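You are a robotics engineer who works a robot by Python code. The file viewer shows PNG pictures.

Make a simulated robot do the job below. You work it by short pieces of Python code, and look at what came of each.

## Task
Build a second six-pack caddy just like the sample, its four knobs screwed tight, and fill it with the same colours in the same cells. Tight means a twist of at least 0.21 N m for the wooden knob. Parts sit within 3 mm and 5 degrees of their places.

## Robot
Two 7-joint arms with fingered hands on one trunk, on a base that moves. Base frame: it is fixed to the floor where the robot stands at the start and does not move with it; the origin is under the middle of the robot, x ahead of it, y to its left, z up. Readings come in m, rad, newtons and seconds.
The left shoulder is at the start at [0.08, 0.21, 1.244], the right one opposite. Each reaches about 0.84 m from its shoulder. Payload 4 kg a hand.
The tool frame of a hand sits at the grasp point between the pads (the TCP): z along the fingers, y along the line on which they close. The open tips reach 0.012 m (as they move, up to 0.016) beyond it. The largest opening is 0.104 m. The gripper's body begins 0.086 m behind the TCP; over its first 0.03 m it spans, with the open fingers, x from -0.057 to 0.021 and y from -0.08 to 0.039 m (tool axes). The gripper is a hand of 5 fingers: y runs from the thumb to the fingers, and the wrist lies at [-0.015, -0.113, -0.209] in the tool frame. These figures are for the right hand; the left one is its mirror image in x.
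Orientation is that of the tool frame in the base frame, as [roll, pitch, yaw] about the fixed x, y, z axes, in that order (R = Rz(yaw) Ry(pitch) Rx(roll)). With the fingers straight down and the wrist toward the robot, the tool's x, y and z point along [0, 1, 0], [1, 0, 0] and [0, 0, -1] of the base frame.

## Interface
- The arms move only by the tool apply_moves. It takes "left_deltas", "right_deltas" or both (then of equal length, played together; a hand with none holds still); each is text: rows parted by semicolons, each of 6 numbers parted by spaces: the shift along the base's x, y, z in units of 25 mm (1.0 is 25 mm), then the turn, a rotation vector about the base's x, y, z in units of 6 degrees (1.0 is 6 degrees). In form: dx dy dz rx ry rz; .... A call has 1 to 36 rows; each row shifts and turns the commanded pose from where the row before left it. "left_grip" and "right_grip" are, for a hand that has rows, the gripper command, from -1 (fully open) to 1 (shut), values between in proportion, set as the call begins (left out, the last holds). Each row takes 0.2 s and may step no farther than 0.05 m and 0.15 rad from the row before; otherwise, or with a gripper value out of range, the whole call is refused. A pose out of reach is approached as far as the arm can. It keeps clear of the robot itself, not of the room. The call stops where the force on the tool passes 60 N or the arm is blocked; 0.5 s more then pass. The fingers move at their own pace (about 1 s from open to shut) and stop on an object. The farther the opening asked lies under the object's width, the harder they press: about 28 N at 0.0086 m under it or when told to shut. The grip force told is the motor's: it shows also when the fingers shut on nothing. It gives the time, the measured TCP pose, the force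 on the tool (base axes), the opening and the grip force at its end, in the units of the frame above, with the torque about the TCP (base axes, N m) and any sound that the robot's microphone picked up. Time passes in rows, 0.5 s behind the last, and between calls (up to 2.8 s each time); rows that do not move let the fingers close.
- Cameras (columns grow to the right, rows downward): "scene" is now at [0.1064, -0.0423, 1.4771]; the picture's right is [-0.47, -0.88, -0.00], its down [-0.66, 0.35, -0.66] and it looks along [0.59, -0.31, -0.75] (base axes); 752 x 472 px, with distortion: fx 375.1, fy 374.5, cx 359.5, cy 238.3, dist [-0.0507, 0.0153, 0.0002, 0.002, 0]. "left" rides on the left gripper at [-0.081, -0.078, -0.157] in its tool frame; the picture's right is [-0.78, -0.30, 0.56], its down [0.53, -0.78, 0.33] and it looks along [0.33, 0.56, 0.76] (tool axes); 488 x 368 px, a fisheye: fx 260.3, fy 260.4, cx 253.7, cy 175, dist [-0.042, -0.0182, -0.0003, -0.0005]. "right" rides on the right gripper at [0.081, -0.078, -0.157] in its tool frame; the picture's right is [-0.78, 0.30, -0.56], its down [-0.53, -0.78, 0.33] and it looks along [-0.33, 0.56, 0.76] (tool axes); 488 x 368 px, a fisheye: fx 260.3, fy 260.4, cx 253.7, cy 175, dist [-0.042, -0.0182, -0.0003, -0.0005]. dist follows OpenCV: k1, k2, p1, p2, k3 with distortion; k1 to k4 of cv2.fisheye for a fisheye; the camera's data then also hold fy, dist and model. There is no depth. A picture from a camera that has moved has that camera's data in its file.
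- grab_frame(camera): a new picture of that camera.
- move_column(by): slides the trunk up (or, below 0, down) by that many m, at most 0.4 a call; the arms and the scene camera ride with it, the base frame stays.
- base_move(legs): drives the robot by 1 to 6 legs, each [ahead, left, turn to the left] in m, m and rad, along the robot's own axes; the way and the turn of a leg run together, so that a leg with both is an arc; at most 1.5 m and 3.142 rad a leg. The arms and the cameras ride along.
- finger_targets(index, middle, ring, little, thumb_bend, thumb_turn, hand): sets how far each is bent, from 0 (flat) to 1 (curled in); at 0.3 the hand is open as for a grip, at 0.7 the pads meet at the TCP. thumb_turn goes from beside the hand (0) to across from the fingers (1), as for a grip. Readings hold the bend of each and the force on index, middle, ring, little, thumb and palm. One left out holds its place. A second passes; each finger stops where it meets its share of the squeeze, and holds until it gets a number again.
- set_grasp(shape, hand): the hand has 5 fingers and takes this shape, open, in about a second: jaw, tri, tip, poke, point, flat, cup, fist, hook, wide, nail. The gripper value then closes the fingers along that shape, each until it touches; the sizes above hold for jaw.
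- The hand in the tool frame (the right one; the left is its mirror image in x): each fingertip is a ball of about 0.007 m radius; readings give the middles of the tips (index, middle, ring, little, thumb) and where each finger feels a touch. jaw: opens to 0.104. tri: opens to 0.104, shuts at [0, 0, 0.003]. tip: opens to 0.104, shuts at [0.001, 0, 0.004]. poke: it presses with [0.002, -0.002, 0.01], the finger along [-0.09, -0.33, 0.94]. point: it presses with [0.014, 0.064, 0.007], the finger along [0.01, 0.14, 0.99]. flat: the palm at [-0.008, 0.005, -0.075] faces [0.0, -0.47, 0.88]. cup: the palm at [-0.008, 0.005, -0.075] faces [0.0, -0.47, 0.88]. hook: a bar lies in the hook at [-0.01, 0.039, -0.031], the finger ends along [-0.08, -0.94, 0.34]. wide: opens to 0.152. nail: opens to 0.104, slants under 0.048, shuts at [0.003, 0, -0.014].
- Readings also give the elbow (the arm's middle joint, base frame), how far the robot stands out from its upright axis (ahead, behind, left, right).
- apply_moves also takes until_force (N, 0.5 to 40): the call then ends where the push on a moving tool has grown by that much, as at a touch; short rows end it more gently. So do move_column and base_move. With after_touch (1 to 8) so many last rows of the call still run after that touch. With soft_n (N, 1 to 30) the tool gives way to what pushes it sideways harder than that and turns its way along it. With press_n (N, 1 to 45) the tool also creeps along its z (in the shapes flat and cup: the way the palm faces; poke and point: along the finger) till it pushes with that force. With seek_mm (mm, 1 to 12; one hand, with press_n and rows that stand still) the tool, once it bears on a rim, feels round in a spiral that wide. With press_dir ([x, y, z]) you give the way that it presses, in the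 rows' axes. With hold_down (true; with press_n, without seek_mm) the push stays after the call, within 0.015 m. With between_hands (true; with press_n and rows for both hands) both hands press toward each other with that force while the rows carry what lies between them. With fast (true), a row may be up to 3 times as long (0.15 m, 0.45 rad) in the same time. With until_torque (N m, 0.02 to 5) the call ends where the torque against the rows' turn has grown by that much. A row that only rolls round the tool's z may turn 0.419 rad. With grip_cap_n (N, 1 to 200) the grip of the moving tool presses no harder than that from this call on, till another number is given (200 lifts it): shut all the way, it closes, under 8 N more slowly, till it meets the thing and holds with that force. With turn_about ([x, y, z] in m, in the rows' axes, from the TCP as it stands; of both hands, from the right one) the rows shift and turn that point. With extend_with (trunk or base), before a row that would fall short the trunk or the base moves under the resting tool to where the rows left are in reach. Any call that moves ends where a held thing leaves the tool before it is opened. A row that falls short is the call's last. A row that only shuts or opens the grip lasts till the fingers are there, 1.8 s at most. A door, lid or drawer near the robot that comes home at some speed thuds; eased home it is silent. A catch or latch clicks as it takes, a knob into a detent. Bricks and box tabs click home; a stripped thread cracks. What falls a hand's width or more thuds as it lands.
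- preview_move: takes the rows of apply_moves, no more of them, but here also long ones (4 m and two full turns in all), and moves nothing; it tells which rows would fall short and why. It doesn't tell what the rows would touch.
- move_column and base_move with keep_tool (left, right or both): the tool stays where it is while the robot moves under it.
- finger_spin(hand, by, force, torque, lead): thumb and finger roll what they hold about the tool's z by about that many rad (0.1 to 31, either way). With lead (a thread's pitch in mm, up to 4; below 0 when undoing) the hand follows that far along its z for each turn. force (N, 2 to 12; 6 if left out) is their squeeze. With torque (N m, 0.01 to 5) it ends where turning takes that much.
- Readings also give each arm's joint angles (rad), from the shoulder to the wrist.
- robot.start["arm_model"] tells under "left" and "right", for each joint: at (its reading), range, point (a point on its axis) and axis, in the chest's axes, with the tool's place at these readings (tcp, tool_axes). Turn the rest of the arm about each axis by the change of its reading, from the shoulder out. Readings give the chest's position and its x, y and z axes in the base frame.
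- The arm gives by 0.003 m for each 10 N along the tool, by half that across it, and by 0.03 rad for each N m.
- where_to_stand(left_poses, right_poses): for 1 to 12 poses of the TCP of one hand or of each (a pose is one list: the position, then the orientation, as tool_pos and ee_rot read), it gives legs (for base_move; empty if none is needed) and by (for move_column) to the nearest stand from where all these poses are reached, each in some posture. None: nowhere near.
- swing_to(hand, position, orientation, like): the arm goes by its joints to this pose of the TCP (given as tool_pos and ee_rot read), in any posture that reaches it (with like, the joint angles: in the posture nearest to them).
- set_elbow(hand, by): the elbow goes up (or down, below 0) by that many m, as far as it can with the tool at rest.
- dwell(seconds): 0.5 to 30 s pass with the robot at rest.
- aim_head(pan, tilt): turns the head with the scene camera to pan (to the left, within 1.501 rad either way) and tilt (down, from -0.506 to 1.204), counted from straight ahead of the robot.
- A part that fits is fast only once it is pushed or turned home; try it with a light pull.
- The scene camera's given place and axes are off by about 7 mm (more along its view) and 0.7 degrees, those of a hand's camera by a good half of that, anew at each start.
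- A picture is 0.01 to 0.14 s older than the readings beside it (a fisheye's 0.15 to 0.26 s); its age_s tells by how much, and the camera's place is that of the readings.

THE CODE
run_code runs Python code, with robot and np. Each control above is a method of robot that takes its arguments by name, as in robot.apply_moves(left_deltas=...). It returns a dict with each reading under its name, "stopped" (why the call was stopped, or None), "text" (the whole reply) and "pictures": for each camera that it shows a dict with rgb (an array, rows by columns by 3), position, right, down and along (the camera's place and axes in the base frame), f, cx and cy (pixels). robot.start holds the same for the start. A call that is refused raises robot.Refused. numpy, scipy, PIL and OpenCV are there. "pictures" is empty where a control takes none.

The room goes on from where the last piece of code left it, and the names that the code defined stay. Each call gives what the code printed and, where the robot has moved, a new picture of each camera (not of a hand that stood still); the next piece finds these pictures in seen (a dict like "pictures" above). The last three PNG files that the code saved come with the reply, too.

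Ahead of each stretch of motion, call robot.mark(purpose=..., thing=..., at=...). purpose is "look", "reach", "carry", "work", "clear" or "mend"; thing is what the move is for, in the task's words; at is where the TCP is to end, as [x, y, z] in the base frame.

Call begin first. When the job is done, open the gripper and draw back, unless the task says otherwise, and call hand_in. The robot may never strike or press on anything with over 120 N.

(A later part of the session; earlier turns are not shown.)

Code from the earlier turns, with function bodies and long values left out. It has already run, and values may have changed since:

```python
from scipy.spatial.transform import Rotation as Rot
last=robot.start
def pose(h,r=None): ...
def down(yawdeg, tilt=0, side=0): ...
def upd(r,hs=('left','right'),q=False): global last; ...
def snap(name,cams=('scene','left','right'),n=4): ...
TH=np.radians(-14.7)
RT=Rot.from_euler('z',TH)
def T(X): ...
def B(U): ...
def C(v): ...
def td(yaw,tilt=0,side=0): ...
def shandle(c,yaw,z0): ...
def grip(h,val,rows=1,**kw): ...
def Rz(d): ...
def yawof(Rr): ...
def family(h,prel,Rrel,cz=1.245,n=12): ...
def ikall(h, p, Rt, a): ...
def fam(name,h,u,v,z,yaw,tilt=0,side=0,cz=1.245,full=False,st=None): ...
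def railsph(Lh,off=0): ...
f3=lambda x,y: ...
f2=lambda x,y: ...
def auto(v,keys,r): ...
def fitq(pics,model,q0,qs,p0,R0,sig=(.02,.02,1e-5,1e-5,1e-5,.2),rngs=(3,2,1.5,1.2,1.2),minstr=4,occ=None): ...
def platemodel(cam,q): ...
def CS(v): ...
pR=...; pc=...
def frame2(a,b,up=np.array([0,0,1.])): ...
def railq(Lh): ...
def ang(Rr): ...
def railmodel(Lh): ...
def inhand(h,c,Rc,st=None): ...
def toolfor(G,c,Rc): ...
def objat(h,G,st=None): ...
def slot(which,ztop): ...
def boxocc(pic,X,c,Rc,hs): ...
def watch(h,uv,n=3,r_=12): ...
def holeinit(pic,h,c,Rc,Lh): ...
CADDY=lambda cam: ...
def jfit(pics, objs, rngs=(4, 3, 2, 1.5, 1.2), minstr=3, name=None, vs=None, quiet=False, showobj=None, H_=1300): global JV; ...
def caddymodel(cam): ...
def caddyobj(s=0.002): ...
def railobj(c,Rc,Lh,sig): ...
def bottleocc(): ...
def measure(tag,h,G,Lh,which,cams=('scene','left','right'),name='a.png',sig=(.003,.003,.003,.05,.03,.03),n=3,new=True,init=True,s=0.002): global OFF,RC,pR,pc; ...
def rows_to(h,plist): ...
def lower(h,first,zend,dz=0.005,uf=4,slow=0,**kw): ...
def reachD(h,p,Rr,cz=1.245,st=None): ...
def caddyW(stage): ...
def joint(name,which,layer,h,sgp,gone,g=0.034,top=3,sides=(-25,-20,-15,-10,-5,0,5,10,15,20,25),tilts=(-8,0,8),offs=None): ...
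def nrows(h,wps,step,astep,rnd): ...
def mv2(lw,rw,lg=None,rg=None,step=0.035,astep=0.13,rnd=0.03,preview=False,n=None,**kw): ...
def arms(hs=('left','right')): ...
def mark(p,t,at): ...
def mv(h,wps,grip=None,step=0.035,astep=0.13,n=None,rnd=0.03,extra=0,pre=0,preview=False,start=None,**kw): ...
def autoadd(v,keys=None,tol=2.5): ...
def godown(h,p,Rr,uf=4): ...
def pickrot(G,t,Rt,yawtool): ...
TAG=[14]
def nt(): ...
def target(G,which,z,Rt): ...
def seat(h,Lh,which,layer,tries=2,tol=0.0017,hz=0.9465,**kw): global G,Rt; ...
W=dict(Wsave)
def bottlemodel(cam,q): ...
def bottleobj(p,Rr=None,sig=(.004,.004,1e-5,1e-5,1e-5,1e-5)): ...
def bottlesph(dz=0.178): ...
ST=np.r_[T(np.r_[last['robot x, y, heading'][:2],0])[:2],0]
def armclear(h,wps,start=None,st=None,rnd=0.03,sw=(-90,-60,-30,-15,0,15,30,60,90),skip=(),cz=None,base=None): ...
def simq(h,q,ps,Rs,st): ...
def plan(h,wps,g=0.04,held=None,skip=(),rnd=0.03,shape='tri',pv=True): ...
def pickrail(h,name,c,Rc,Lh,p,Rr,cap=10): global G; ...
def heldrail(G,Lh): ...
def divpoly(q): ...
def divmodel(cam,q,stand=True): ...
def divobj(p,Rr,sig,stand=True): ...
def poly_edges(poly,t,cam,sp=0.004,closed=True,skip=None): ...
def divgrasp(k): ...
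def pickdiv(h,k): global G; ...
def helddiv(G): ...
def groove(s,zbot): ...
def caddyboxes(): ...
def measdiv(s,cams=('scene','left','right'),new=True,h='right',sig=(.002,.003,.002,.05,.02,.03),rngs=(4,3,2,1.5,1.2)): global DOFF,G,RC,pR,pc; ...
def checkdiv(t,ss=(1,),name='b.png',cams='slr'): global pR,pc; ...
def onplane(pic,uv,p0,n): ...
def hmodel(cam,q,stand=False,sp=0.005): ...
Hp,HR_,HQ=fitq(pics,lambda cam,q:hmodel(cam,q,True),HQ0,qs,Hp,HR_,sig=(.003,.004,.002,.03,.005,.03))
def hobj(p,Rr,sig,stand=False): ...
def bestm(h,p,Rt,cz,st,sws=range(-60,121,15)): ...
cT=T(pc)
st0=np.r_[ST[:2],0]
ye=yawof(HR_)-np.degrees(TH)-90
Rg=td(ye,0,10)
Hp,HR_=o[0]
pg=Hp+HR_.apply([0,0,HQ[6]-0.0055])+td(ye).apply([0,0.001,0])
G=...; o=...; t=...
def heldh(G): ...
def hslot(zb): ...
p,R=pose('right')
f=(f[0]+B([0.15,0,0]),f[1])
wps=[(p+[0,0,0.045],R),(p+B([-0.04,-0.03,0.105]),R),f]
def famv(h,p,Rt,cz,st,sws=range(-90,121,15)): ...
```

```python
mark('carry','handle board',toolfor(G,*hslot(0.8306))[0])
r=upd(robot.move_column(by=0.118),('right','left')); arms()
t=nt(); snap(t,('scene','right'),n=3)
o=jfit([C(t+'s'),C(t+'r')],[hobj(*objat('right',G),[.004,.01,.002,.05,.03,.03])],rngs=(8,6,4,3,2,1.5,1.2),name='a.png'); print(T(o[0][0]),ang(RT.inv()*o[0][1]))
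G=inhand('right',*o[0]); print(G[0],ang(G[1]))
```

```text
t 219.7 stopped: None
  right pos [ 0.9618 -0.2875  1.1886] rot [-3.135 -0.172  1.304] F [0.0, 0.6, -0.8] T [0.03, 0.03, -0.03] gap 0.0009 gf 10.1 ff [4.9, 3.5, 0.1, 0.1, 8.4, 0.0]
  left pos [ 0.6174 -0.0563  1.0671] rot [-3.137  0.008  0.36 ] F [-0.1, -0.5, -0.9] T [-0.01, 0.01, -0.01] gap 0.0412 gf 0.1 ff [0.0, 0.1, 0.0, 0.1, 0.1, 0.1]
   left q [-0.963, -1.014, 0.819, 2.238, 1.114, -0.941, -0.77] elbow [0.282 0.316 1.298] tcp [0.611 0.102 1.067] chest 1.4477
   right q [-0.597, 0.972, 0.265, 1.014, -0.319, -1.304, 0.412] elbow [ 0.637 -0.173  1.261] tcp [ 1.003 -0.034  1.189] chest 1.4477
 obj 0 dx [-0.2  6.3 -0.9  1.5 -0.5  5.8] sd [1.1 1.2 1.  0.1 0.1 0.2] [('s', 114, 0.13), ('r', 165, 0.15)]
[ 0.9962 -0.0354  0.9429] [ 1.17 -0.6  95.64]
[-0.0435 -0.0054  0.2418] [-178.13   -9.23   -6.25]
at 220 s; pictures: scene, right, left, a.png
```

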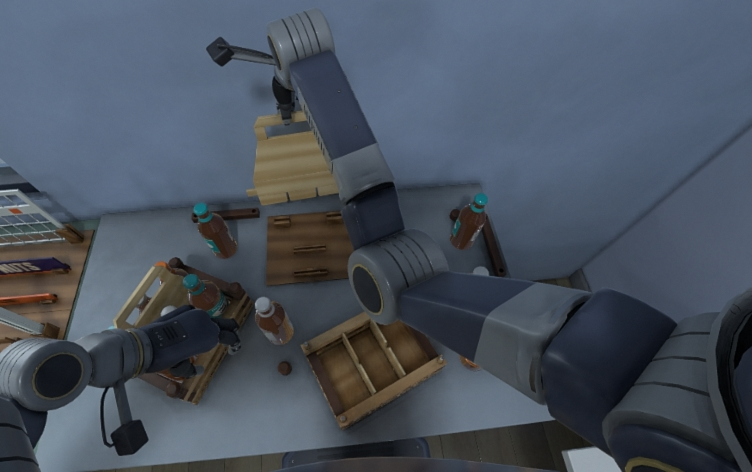

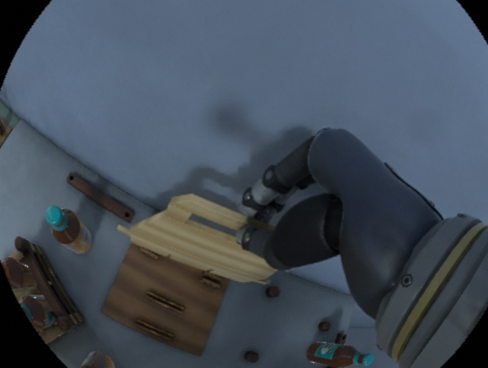

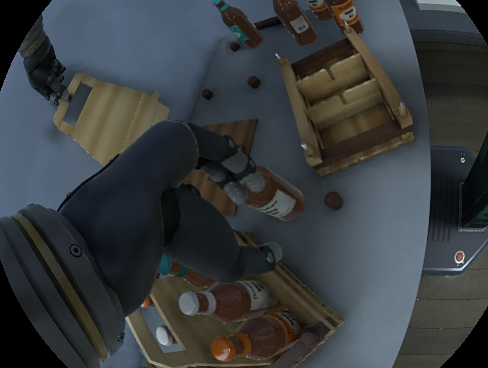

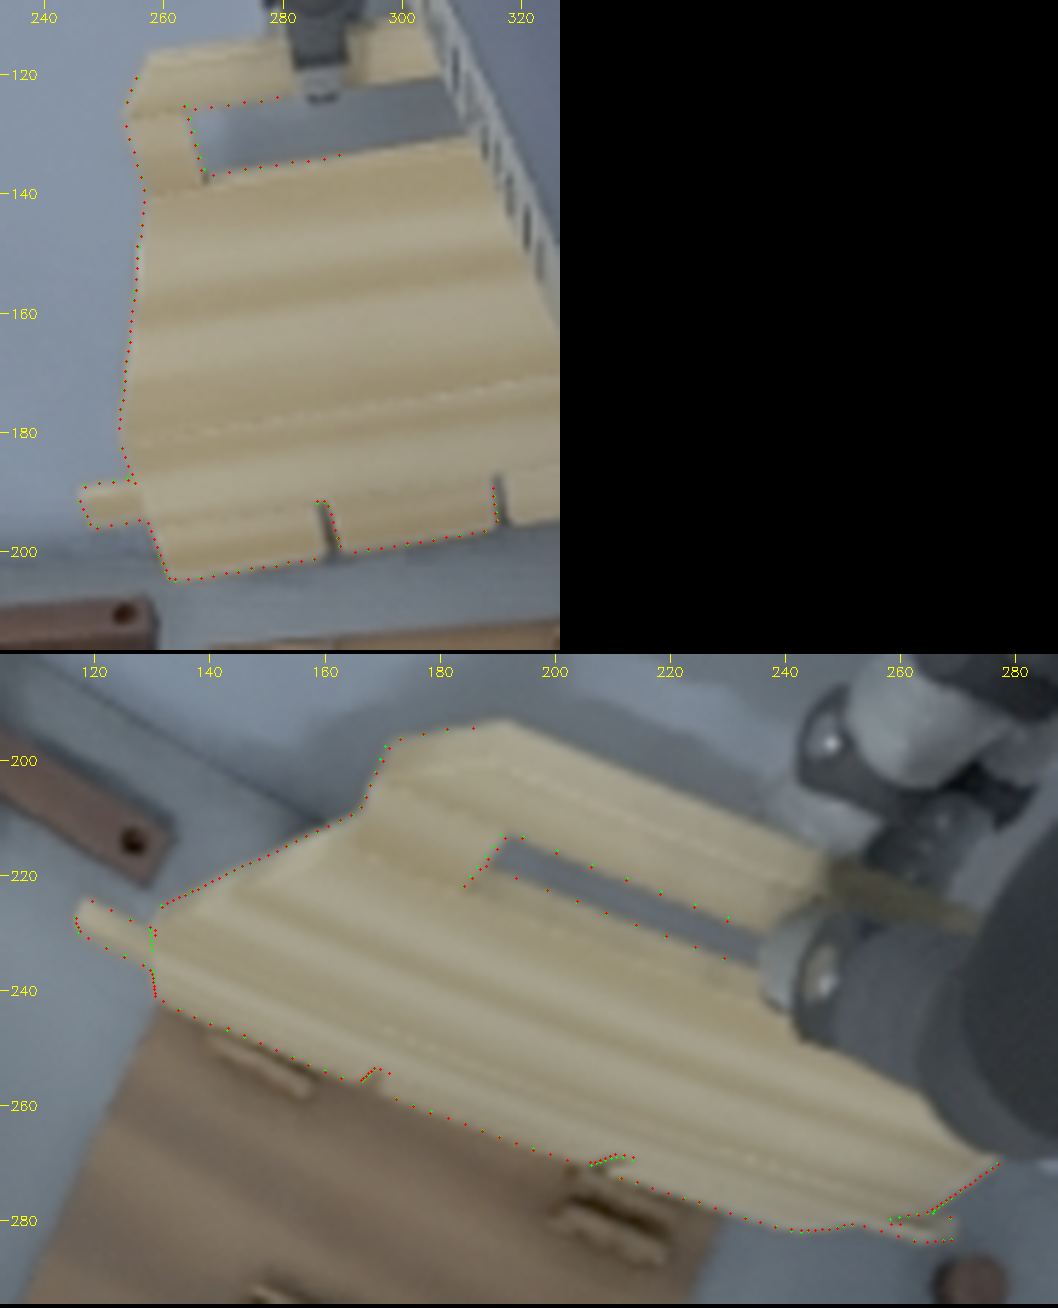

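```python
r=upd(robot.base_move(legs=[[-0.15,0,0]]),('right','left')); arms()
ST=ST+np.array([-0.15,0,0])
t=nt(); snap(t,n=3)
o=jfit([C(t+'s'),C(t+'r'),C(t+'l')],[hobj(*objat('right',G),[.004,.01,.002,.05,.03,.03]),caddyobj(0.004)]+bottleocc(),rngs=(6,4,3,2,1.5,1.2),name='a.png',showobj=[1]); print(T(o[0][0]),ang(RT.inv()*o[0][1]),o[1][0],yawof(o[1][1]))
G=inhand('right',*o[0]); print(G[0],ang(G[1]))
p,R=pose('right'); f=toolfor(G,*hslot(0.908))
wps=[(p+B([-0.06,-0.10,0]),Rz(6)*R),(f[0]+[0,0,0.037],f[1]),f]
plan('right',wps,0.006,held=heldh(G),skip=('cstand',))
```

```text
t 221.7 stopped: None
  right pos [ 0.814  -0.2473  1.1919] rot [-3.136 -0.174  1.304] F [0.0, 0.5, -1.9] T [0.03, 0.02, 0.0] gap 0.0024 gf 9.9 ff [5.2, 3.7, 0.1, 0.0, 8.6, 0.0]
  left pos [ 0.4711 -0.017   1.0688] rot [-3.139  0.008  0.36 ] F [-0.4, -0.6, 0.1] T [0.0, -0.01, 0.0] gap 0.0412 gf 0.2 ff [0.0, 0.1, 0.0, 0.1, 0.1, 0.0]
   left q [-0.963, -1.014, 0.82, 2.241, 1.114, -0.941, -0.768] elbow [0.131 0.319 1.3  ] tcp [0.46  0.103 1.069] chest 1.4475
   right q [-0.597, 0.974, 0.265, 1.016, -0.319, -1.306, 0.412] elbow [ 0.483 -0.175  1.262] tcp [ 0.85  -0.033  1.192] chest 1.4475
 obj 0 dx [-2.  10.5 -1.4  2.9  0.2 -0.6] sd [0.8 0.8 0.5 0.1 0.1 0.2] [('s', 118, 0.37), ('r', 169, 0.14), ('l', 134, 0.15)]
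 obj 1 dx [-0.2 -0.1  0.   0.  -0.   0. ] sd [0.8 0.8 0.  0.  0.  0.1] [('s', 624, 0.27), ('r', 443, 0.29), ('l', 955, 0.38)]
[ 0.8331 -0.0365  0.945 ] [ 4.03 -0.45 95.  ] [ 0.5694 -0.3126  0.8306] 7.989683826794959
[-0.0467 -0.0156  0.2426] [-175.32   -9.5    -5.61]
hand clear [(202, 'wall', 0), (218, 'bW2', 0), (234, 'bO2', 31), (247, 'bW1', 31)] of 32
held clear [(12, 'cp4', 31), (12, 'cp5', 31), (21, 'tC', 17), (36, 'tB', 20)]
arm clear [(246, 'bO2'), (258, 'tA'), (273, 'cp7')] end q [-0.62  0.15  0.38  2.1   0.13 -1.54  0.03] elbow [ 0.3  -0.28  1.15]
11 every row is in reach
at 222 s; pictures: scene, right, left, a.png
```

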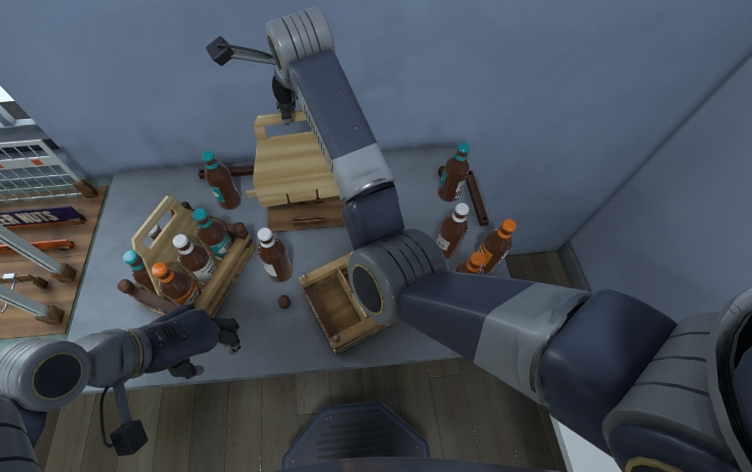

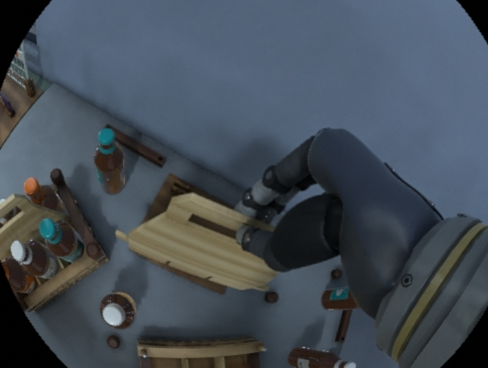

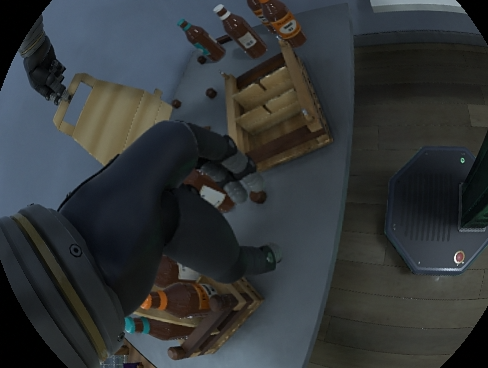

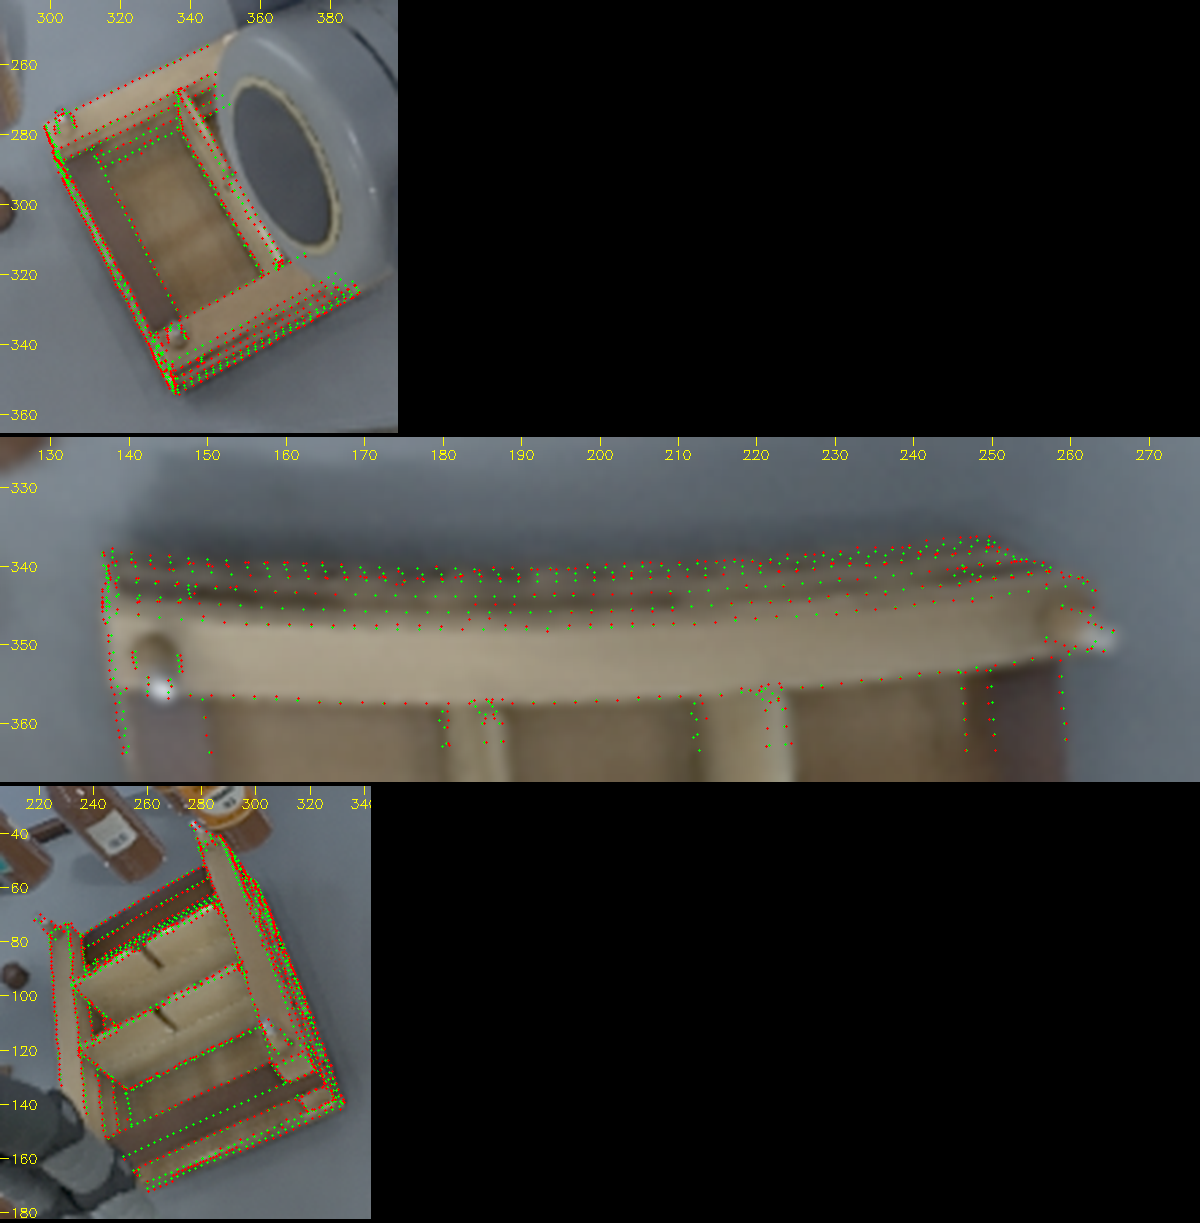

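```python
mv('right',wps,step=0.018,astep=0.05,extra=2); arms()
def meash(cams=('scene','left','right'),new=True,h='right',sig=(.004,.006,.002,.03,.02,.03),rngs=(5,4,3,2,1.5,1.2),name='a.png'):
    global G,pc,pR,RC,HOFF
    t=nt() if new else str(TAG[0])
    if new: snap(t,cams,3)
    o=jfit([C(t+c[0]) for c in cams],[hobj(*objat(h,G),sig),caddyobj()]+bottleocc(),name=name,showobj=[0],rngs=rngs,H_=1700); (a,Ra),(pc,pR)=o[:2]
    G=inhand(h,a,Ra); RC=(a,Ra); HOFF=[]
    for e in(1,-1):
        b=pR.inv().apply(a+Ra.apply([e*0.034,0,0])-pc); b2=pR.inv().apply(a+Ra.apply([e*0.099,0,0])-pc); HOFF.append(b); print(' slot along %.1f across %.1f above plate %.1f | corner across %.1f z %.1f'%((b[1]-e*0.034)*1e3,b[0]*1e3,b[2]*1e3,b2[0]*1e3,b2[2]*1e3))
    print(' pose',ang((pR*Rz(90)).inv()*Ra),'plate',pc,round(yawof(pR),2),'G',G[0],ang(G[1]))
meash()
```

```text
t 226.8 stopped: None
  right pos [ 0.5698 -0.3099  1.1531] rot [ 3.084 -0.172  1.62 ] F [-0.6, 0.7, -1.6] T [-0.02, -0.02, -0.02] gap 0.0024 gf 10.0 ff [4.9, 3.5, 0.0, 0.1, 8.4, 0.1]
   left q [-0.967, -1.014, 0.824, 2.238, 1.115, -0.942, -0.768] elbow [0.13  0.318 1.302] tcp [0.461 0.103 1.068] chest 1.4482
   right q [-0.6, 0.15, 0.335, 2.1, 0.122, -1.539, 0.044] elbow [ 0.307 -0.289  1.148] tcp [ 0.63  -0.155  1.153] chest 1.4482
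 obj 0 dx [ 1.5 -1.4 -0.7 -0.4 -0.3 -0.1] sd [0.8 0.8 0.5 0.1 0.1 0.1] [('s', 164, 0.13), ('l', 169, 0.21), ('r', 165, 0.28)]
 obj 1 dx [-1.   0.4  0.   0.  -0.   0.1] sd [0.8 0.7 0.  0.  0.  0.1] [('s', 806, 0.3), ('l', 786, 0.41), ('r', 508, 0.39)]
 slot along -0.7 across 1.2 above plate 74.4 | corner across 1.6 z 74.7
 slot along -0.6 across 0.7 above plate 74.1 | corner across 0.3 z 73.8
 pose [ 0.09 -0.28 -0.35] plate [ 0.5686 -0.3122  0.8306] 8.08 G [-0.0453 -0.0144  0.2437] [-175.72   -9.24   -5.52]
at 227 s; pictures: scene, right, a.png
```

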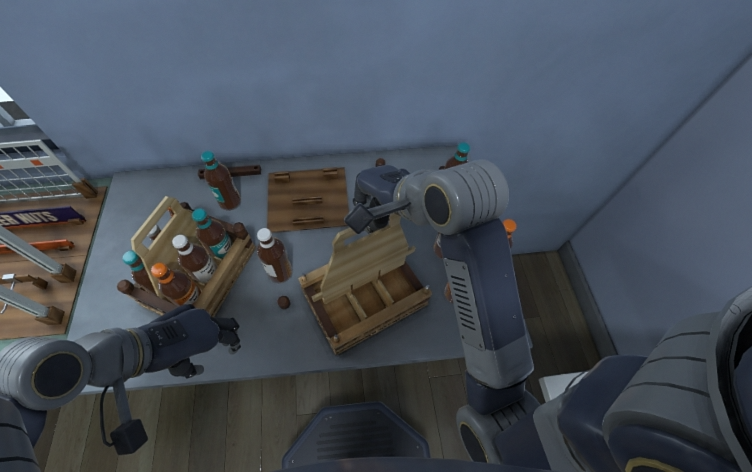

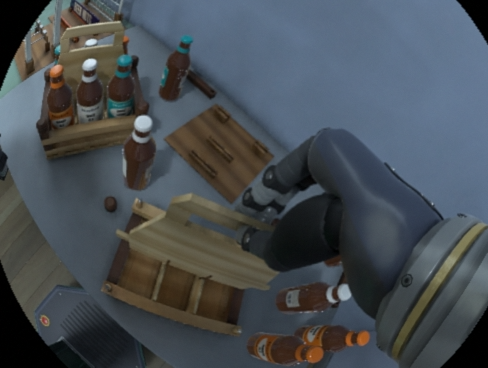

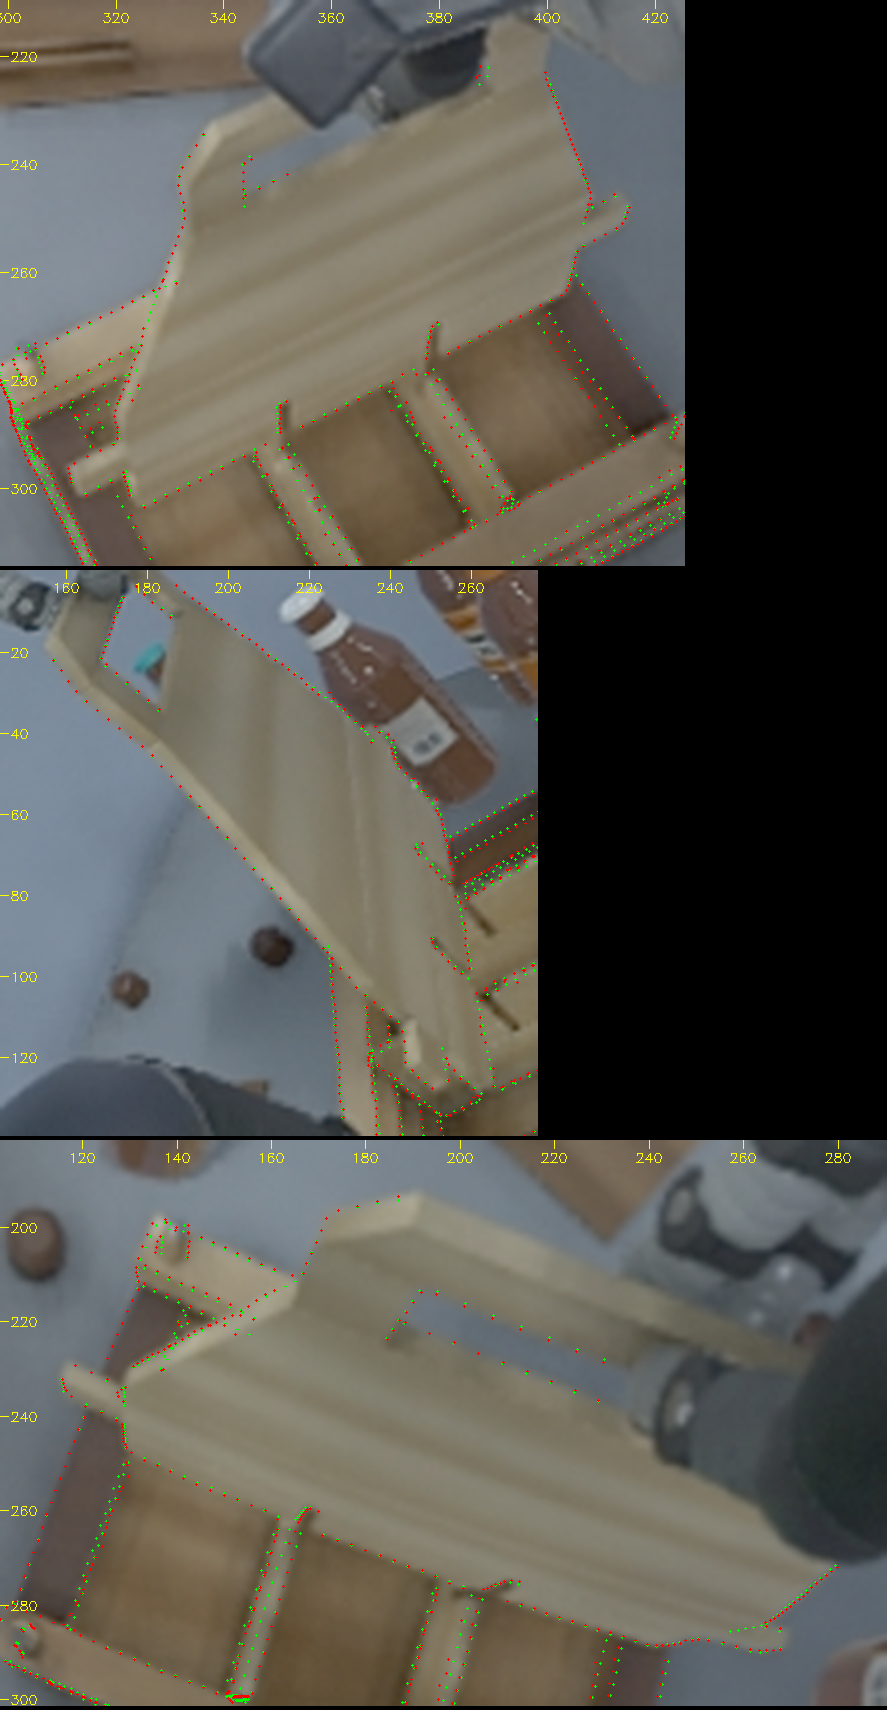

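```python
f=toolfor(G,*hslot(0.8306+0.069)); p,R=pose('right'); f=(p+(f[0]-p)*[0.8,0.8,1],Rot.from_rotvec((f[1]*R.inv()).as_rotvec()*0.7)*R)
lower('right',f,f[0][2]-0.025,dz=0.004,uf=2.0,slow=3); meash()
```

```text
t 228.9 stopped: None
  right pos [ 0.5699 -0.3089  1.1238] rot [ 3.076 -0.17   1.631] F [0.4, -0.9, -2.4] T [0.01, -0.03, 0.01] gap 0.0024 gf 10.4 ff [4.9, 3.5, 0.0, 0.0, 8.3, 0.0]
 obj 0 dx [ 1.4  3.3  1.9  0.3 -0.   0.1] sd [0.8 0.8 0.6 0.1 0.1 0.1] [('s', 153, 0.16), ('l', 162, 0.17), ('r', 160, 0.19)]
 obj 1 dx [ 0.2  0.2  0.   0.  -0.  -0. ] sd [0.8 0.7 0.  0.  0.  0.1] [('s', 788, 0.27), ('l', 786, 0.38), ('r', 526, 0.39)]
 slot along 0.9 across -0.5 above plate 47.0 | corner across -0.8 z 47.2
 slot along 0.9 across -0.1 above plate 46.8 | corner across 0.2 z 46.6
 pose [-0.09 -0.17  0.3 ] plate [ 0.5687 -0.312   0.8306] 8.07 G [-0.0439 -0.0176  0.2417] [-175.45   -9.19   -5.6 ]
at 229 s; pictures: scene, right, a.png
```

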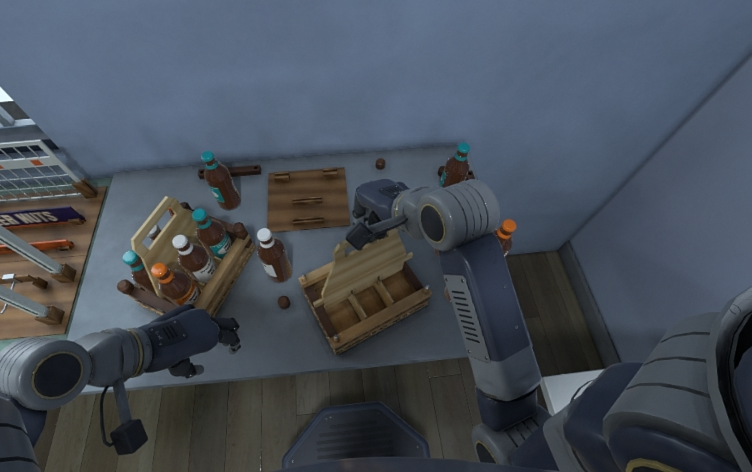

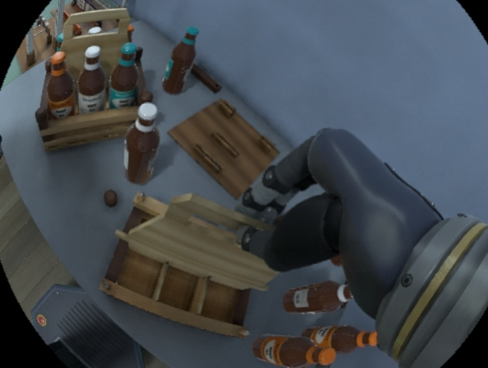

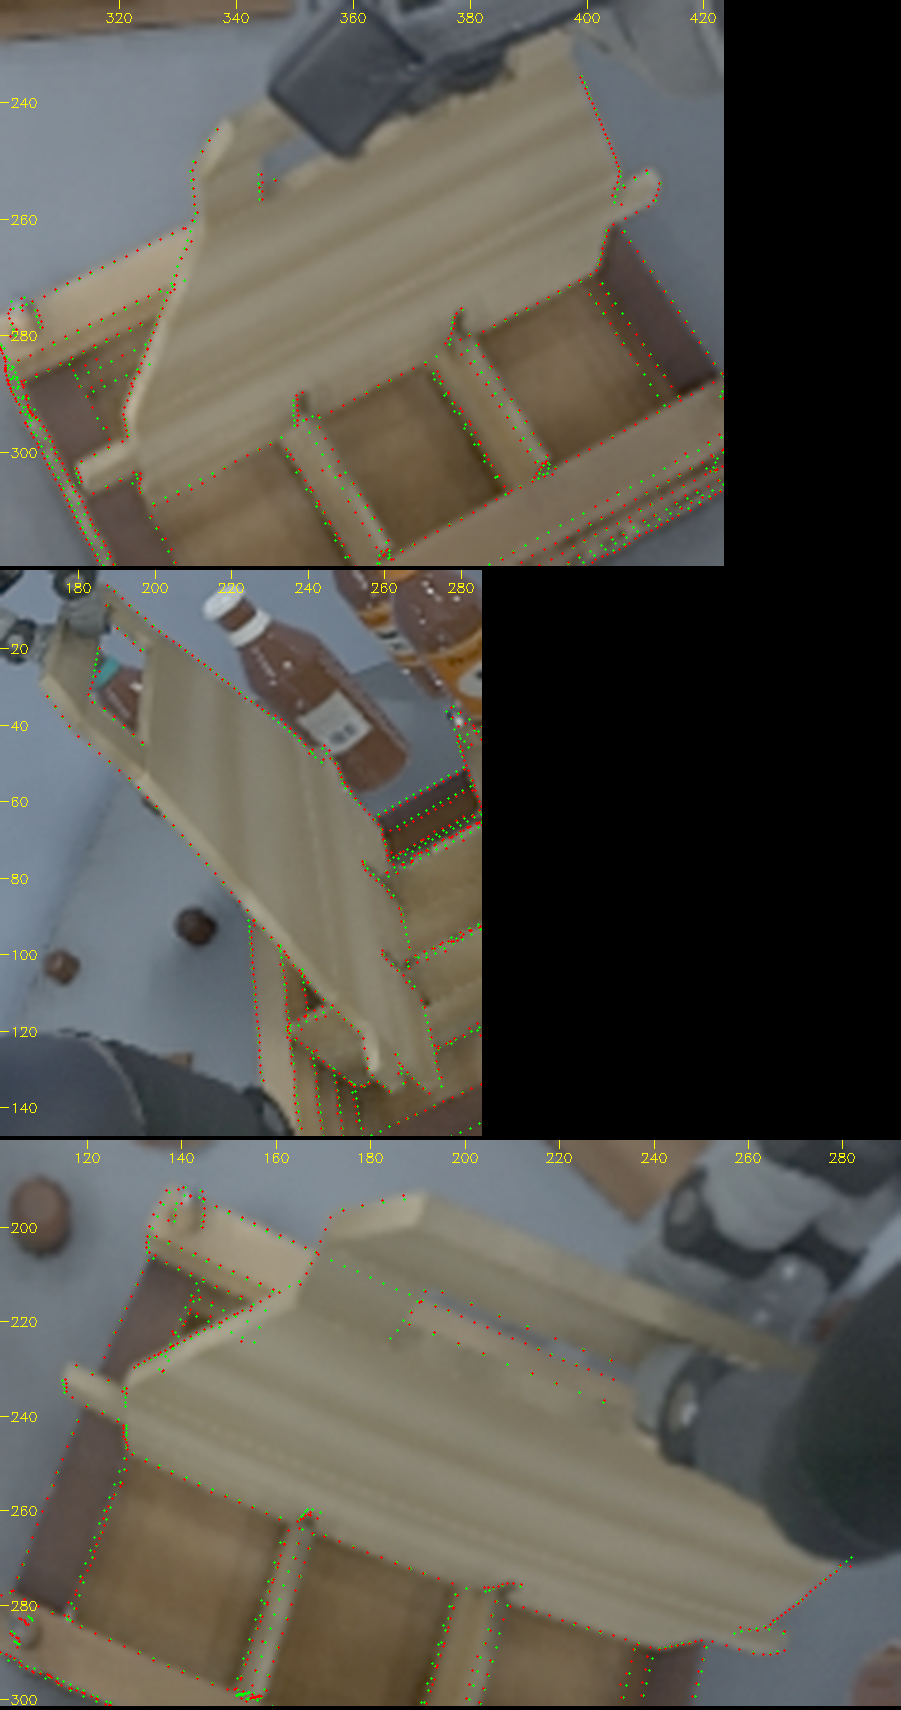

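```python
p,R=pose('right'); f=(p+pR.apply([0.0002,-0.0008,0])+[0,0,-0.002],R)
lower('right',f,f[0][2]-0.02,dz=0.0025,uf=2.0); meash()
```

```text
t 231.0 stopped: None
  right pos [ 0.5703 -0.3097  1.102 ] rot [ 3.078 -0.169  1.632] F [0.4, -0.9, -0.6] T [0.02, 0.03, 0.0] gap 0.0024 gf 10.1 ff [4.9, 3.6, 0.0, 0.0, 8.4, 0.0]
 obj 0 dx [ 1.1 -0.7 -0.1 -0.1 -0.3 -0.1] sd [0.8 0.8 0.5 0.1 0.2 0.1] [('s', 134, 0.19), ('l', 165, 0.2), ('r', 142, 0.14)]
 obj 1 dx [ 0.2  0.5  0.   0.  -0.   0. ] sd [0.8 0.7 0.  0.  0.  0.1] [('s', 775, 0.27), ('l', 789, 0.39), ('r', 520, 0.39)]
 slot along 0.4 across -0.2 above plate 25.3 | corner across -0.6 z 25.7
 slot along 0.4 across 0.1 above plate 24.8 | corner across 0.5 z 24.4
 pose [-0.09 -0.39  0.3 ] plate [ 0.5689 -0.3115  0.8306] 8.08 G [-0.0427 -0.017   0.242 ] [-175.59   -8.93   -5.52]
at 231 s; pictures: scene, right, a.png
```

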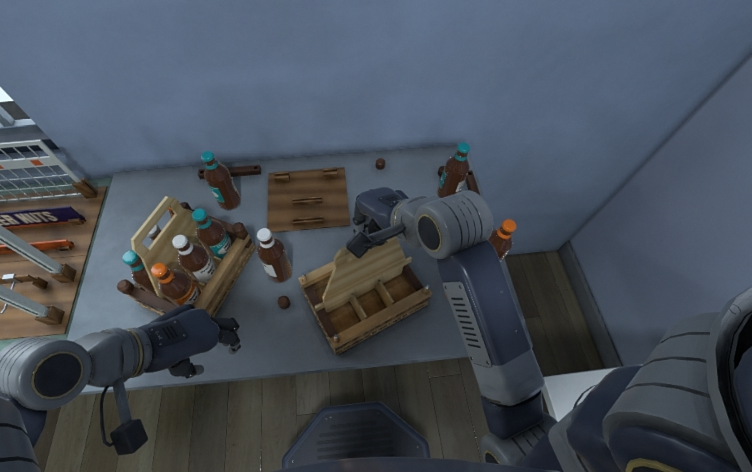

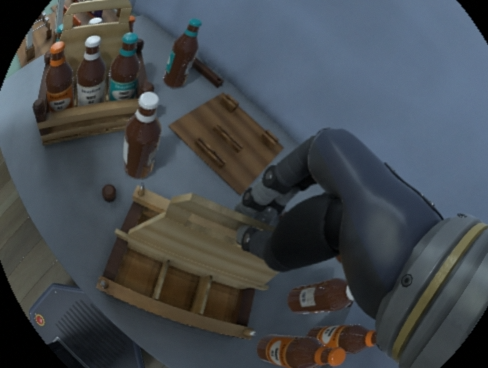

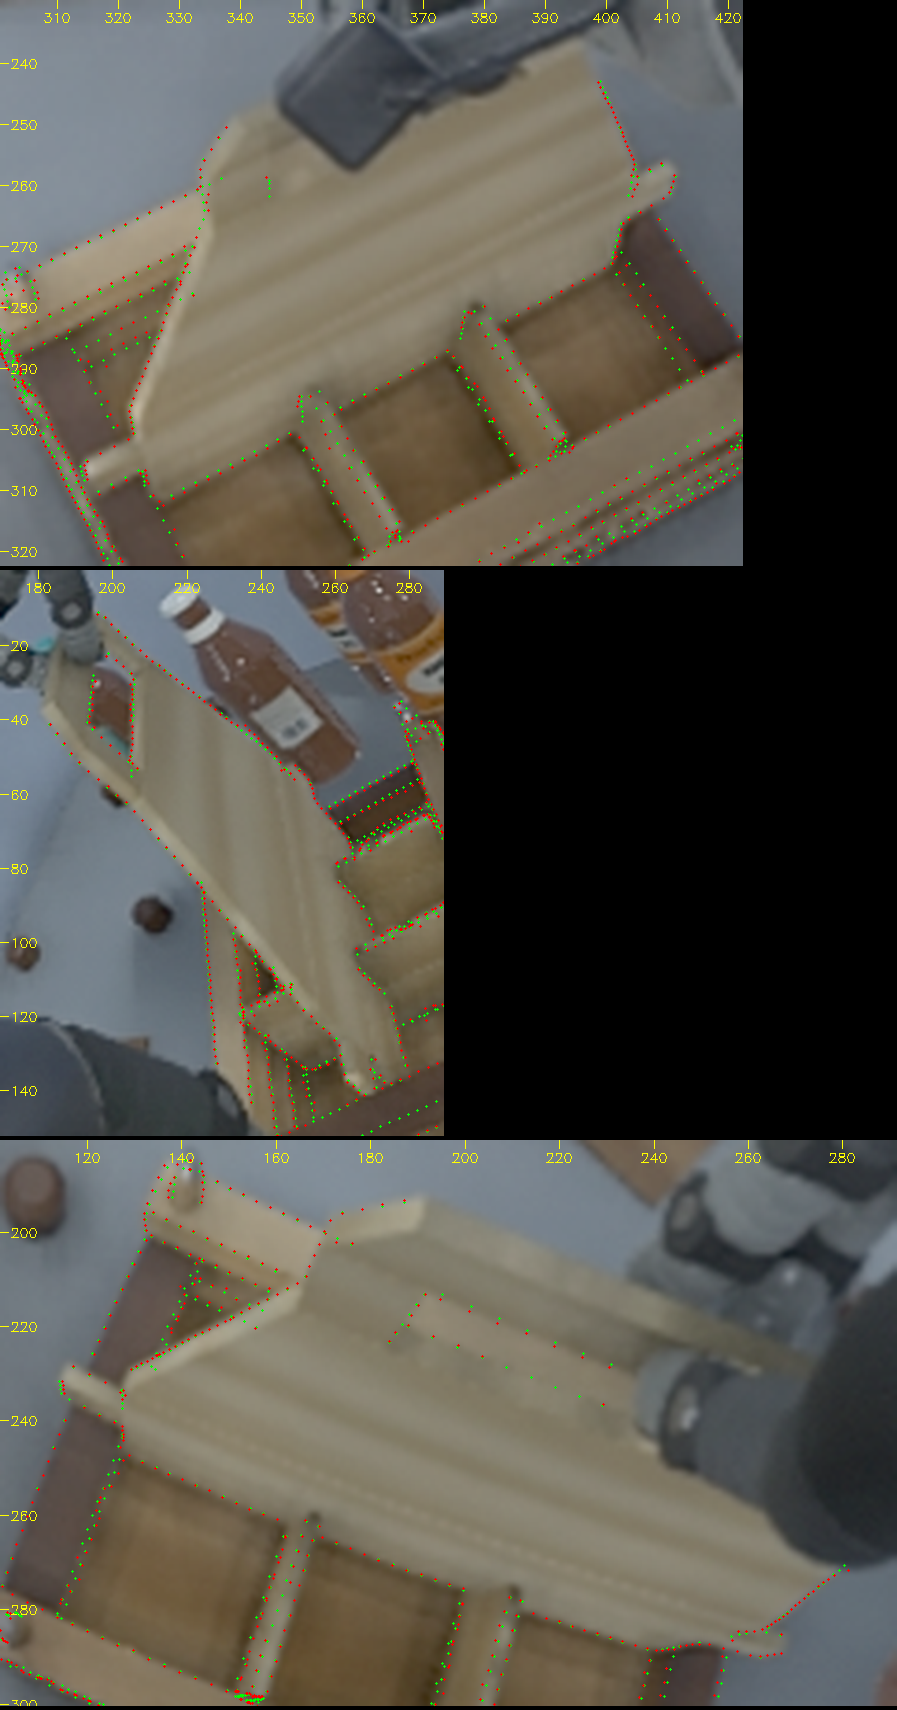

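```python
p,R=pose('right'); f=(p+[0,0,-0.003],R)
lower('right',f,p[2]-0.029,dz=0.003,uf=3.5); meash()
```

```text
t 233.4 stopped: stopped in row 10 (right hand): the force on the tool changed by as much as was asked; the commanded pose now lies on the row's line, as far along as the tool got
  right pos [ 0.571  -0.3106  1.0794] rot [ 3.076 -0.169  1.632] F [-0.3, 0.1, -0.6] T [0.0, 0.0, -0.05] gap 0.0026 gf 10.0 ff [5.0, 3.7, 0.1, 0.1, 8.8, 0.2]
 obj 0 dx [ 0.3  1.4 -0.6  0.2  0.3 -0.1] sd [0.8 0.8 0.6 0.1 0.2 0.1] [('s', 119, 0.13), ('l', 149, 0.2), ('r', 146, 0.19)]
 obj 1 dx [-0.4 -0.2  0.   0.  -0.  -0. ] sd [0.7 0.7 0.  0.  0.  0.1] [('s', 781, 0.28), ('l', 774, 0.37), ('r', 525, 0.37)]
 slot along -0.2 across -0.1 above plate 1.9 | corner across -0.4 z 2.0
 slot along -0.2 across 0.1 above plate 1.7 | corner across 0.4 z 1.6
 pose [ 0.04 -0.13  0.21] plate [ 0.5685 -0.3118  0.8306] 8.06 G [-0.0427 -0.0185  0.2426] [-175.36   -9.18   -5.45]
at 233 s; pictures: scene, right, a.png
```

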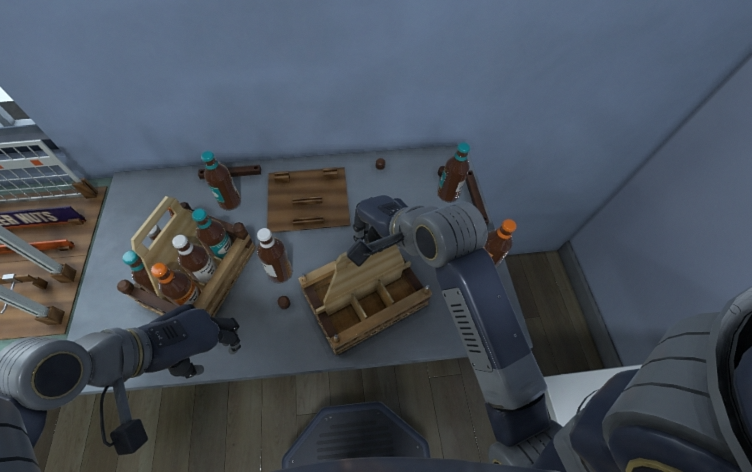

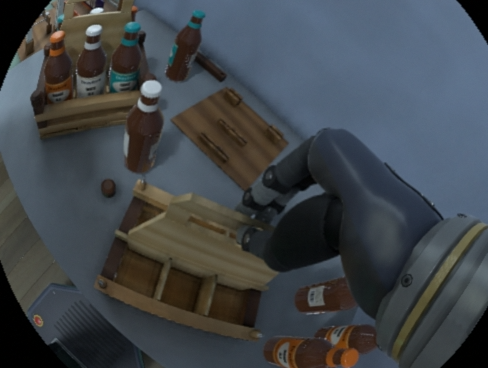

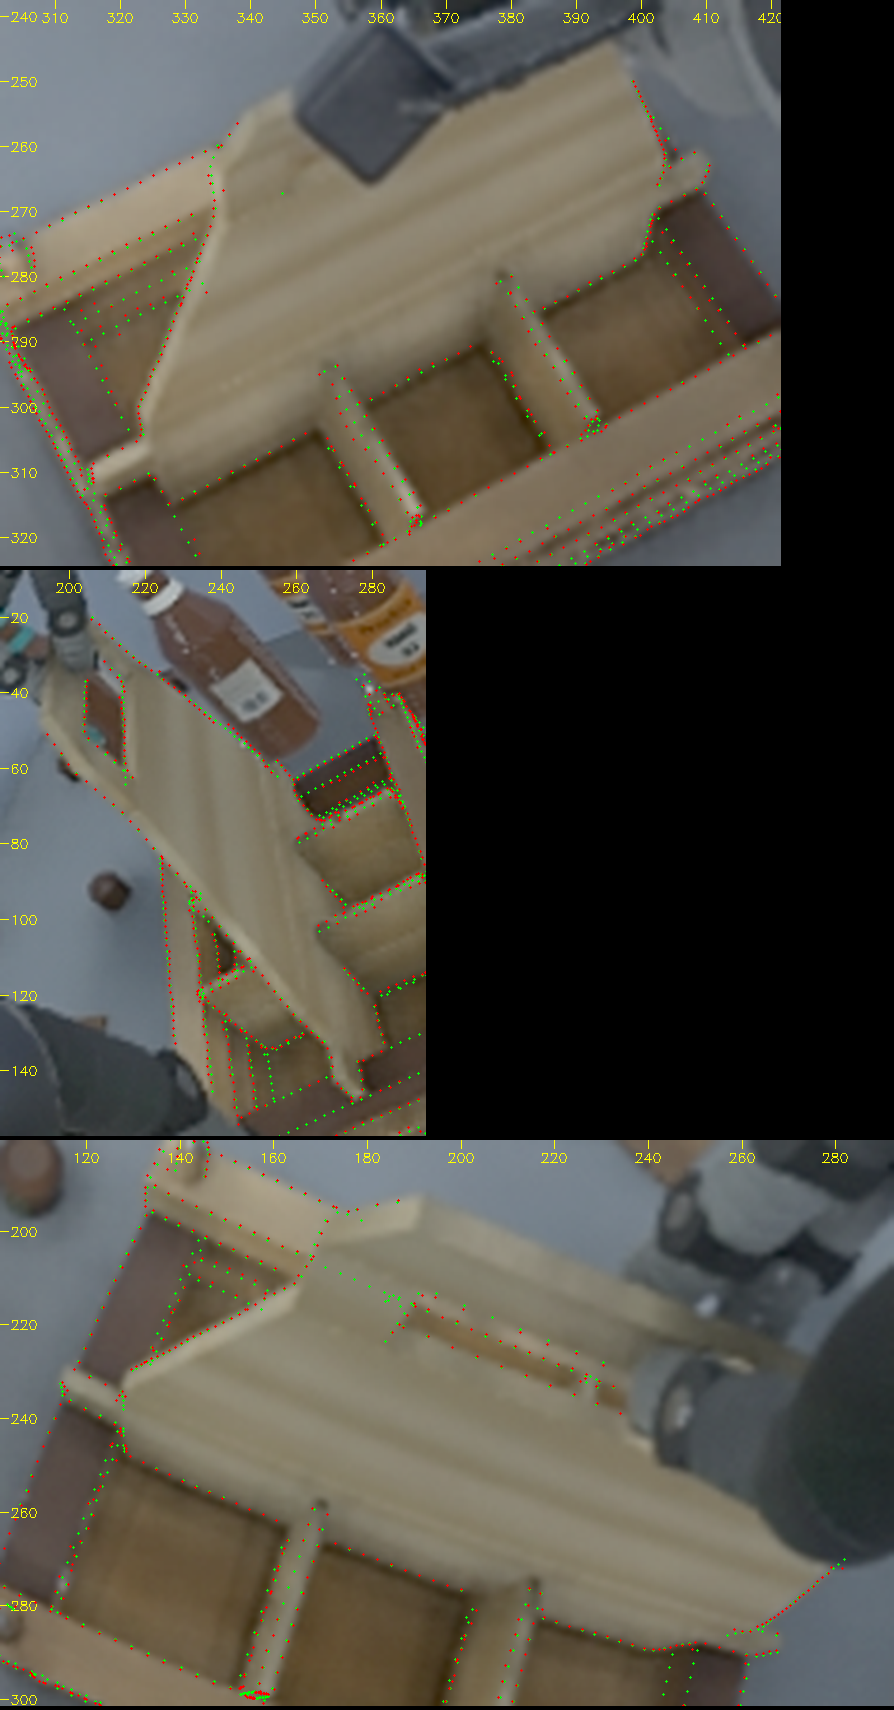

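```python
W['chandle']=shandle(T(pc),np.radians(yawof(pR))-TH,pc[2])
ST0=np.array([0.3625,-0.0963,0]); STc=ST.copy(); ST=ST0.copy()
print(STc, list(W.keys()))
joint('DR4','right',4,'right',(90,113),[],top=10,offs=np.arange(-0.06,0.061,0.005))
joint('DR4','right',4,'right',(-90,-67),[],top=3,offs=np.arange(-0.06,0.061,0.01))
joint('DR1','left',4,'left',(0,-67),[],top=8,offs=np.arange(-0.06,0.061,0.01),tilts=(-8,0,8,12,16))
joint('DR1','left',4,'right',(0,113),[],top=5,offs=np.arange(-0.06,0.061,0.01),tilts=(-8,0,8,12,16))
joint('DR1','left',4,'right',(0,-67),[],top=5,offs=np.arange(-0.06,0.061,0.01),tilts=(-8,0,8,12,16))
ST=STc
```

```text
[ 0.2125 -0.0963  0.    ] ['wall', 'bO1', 'bO2', 'bT1', 'bT2', 'bW1', 'bW2', 'k1', 'k2', 'k3', 'k4', 'tA', 'tB', 'tC', 'tD', 'DR1', 'DR4', 'sample', 'sampleB', 'sampleH', 'cp0', 'cp1', 'cp2', 'cp3', 'cp4', 'cp5', 'cstand', 'cstand1', 'cp6', 'cp7', 'chandle']
DR4 right 4 right (90, 113) []
    (4.9, 0.05, -20, -8, 'pick', 28, 'bT1', [0.827, -0.495], 0.468, 'place', 14, 'tD')
    (4.9, 0.05, -25, -8, 'pick', 30, 'bT1', [0.832, -0.495], 0.462, 'place', 16, 'chandle')
    (4.3, 0.06, -10, 0, 'pick', 27, 'bT1', [0.822, -0.495], 0.509, 'place', 11, 'bO2')
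    (3.9, 0.06, -15, -8, 'pick', 26, 'bT1', [0.822, -0.495], 0.475, 'place', 13, 'tD')
    (3.8, 0.06, -10, -8, 'pick', 20, 'bT1', [0.822, -0.495], 0.487, 'place', 12, 'chandle')
    (3.8, 0.05, -25, -8, 'pick', 35, 'bT1', [0.827, -0.495], 0.459, 'place', 13, 'tD')
    (3.3, -0.06, 20, 0, 'pick', 12, 'bT1', [0.942, -0.496], 0.694, 'place', 11, 'tC')
    (3.0, 0.05, -15, -8, 'pick', 22, 'bT1', [0.827, -0.495], 0.478, 'place', 12, 'chandle')
    (2.6, 0.06, -20, -8, 'pick', 32, 'bT1', [0.822, -0.495], 0.464, 'place', 12, 'tD')
    (2.4, -0.06, 15, 0, 'pick', 10, 'bT1', [0.942, -0.496], 0.678, 'place', 11, 'tC')
DR4 right 4 right (-90, -67) []
    (0.2, 0.04, -20, -8, 'pick', 8, 'bT1', [0.922, -0.496], 0.582, 'place', 12, 'chandle')
    (0.1, 0.05, -15, -8, 'pick', 8, 'bT1', [0.932, -0.496], 0.573, 'place', 15, 'chandle')
    (-0.3, 0.03, -25, -8, 'pick', 7, 'bT1', [0.912, -0.496], 0.591, 'place', 11, 'chandle')
DR1 left 4 left (0, -67) []
    (0.6, -0.06, 20, 16, 'pick', 12, 'wall', [1.043, 0.125], 0.502, 'place', 15, 'tA')
    (0.4, -0.05, 25, 16, 'pick', 11, 'wall', [1.043, 0.135], 0.507, 'place', 19, 'tA')
    (-0.3, -0.06, 25, 16, 'pick', 11, 'wall', [1.043, 0.125], 0.508, 'place', 15, 'tA')
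    (-0.4, -0.06, 15, 12, 'pick', 9, 'wall', [1.043, 0.125], 0.504, 'place', 15, 'tA')
    (-0.5, -0.04, 25, 12, 'pick', 8, 'wall', [1.043, 0.145], 0.511, 'place', 15, 'chandle')
    (-0.5, -0.05, 20, 12, 'pick', 9, 'wall', [1.043, 0.135], 0.507, 'place', 18, 'chandle')
    (-1.2, -0.06, 20, 12, 'pick', 9, 'wall', [1.043, 0.125], 0.507, 'place', 15, 'tA')
    (-1.3, -0.03, 25, 8, 'pick', 6, 'wall', [1.044, 0.155], 0.516, 'place', 7, 'chandle')
DR1 left 4 right (0, 113) []
    (-1.3, 0.05, -15, 16, 'pick', 8, 'wall', [1.046, 0.235], 0.771, 'place', 9, 'chandle')
    (-1.6, 0.06, -10, 16, 'pick', 9, 'wall', [1.046, 0.245], 0.763, 'place', 14, 'chandle')
    (-2.1, 0.04, -25, 16, 'pick', 8, 'wall', [1.045, 0.225], 0.795, 'place', 9, 'chandle')
    (-2.3, 0.05, -20, 16, 'pick', 8, 'wall', [1.046, 0.235], 0.787, 'place', 13, 'chandle')
    (-2.5, 0.06, -15, 16, 'pick', 8, 'wall', [1.046, 0.245], 0.779, 'place', 15, 'tA')
DR1 left 4 right (0, -67) []
    (-0.9, 0.03, -25, 16, 'pick', 8, 'wall', [1.045, 0.215], 0.787, 'place', 8, 'chandle')
    (-1.0, 0.04, -20, 16, 'pick', 8, 'wall', [1.045, 0.225], 0.779, 'place', 15, 'chandle')
    (-1.3, 0.05, -15, 16, 'pick', 8, 'wall', [1.046, 0.235], 0.771, 'place', 16, 'chandle')
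    (-1.5, 0.03, -20, 16, 'pick', 7, 'bT2', [1.045, 0.215], 0.771, 'place', 8, 'chandle')
    (-1.5, 0.03, -20, 12, 'pick', 6, 'wall', [1.045, 0.215], 0.774, 'place', 8, 'chandle')
at 233 s; pictures: none, as the robot has not moved
```

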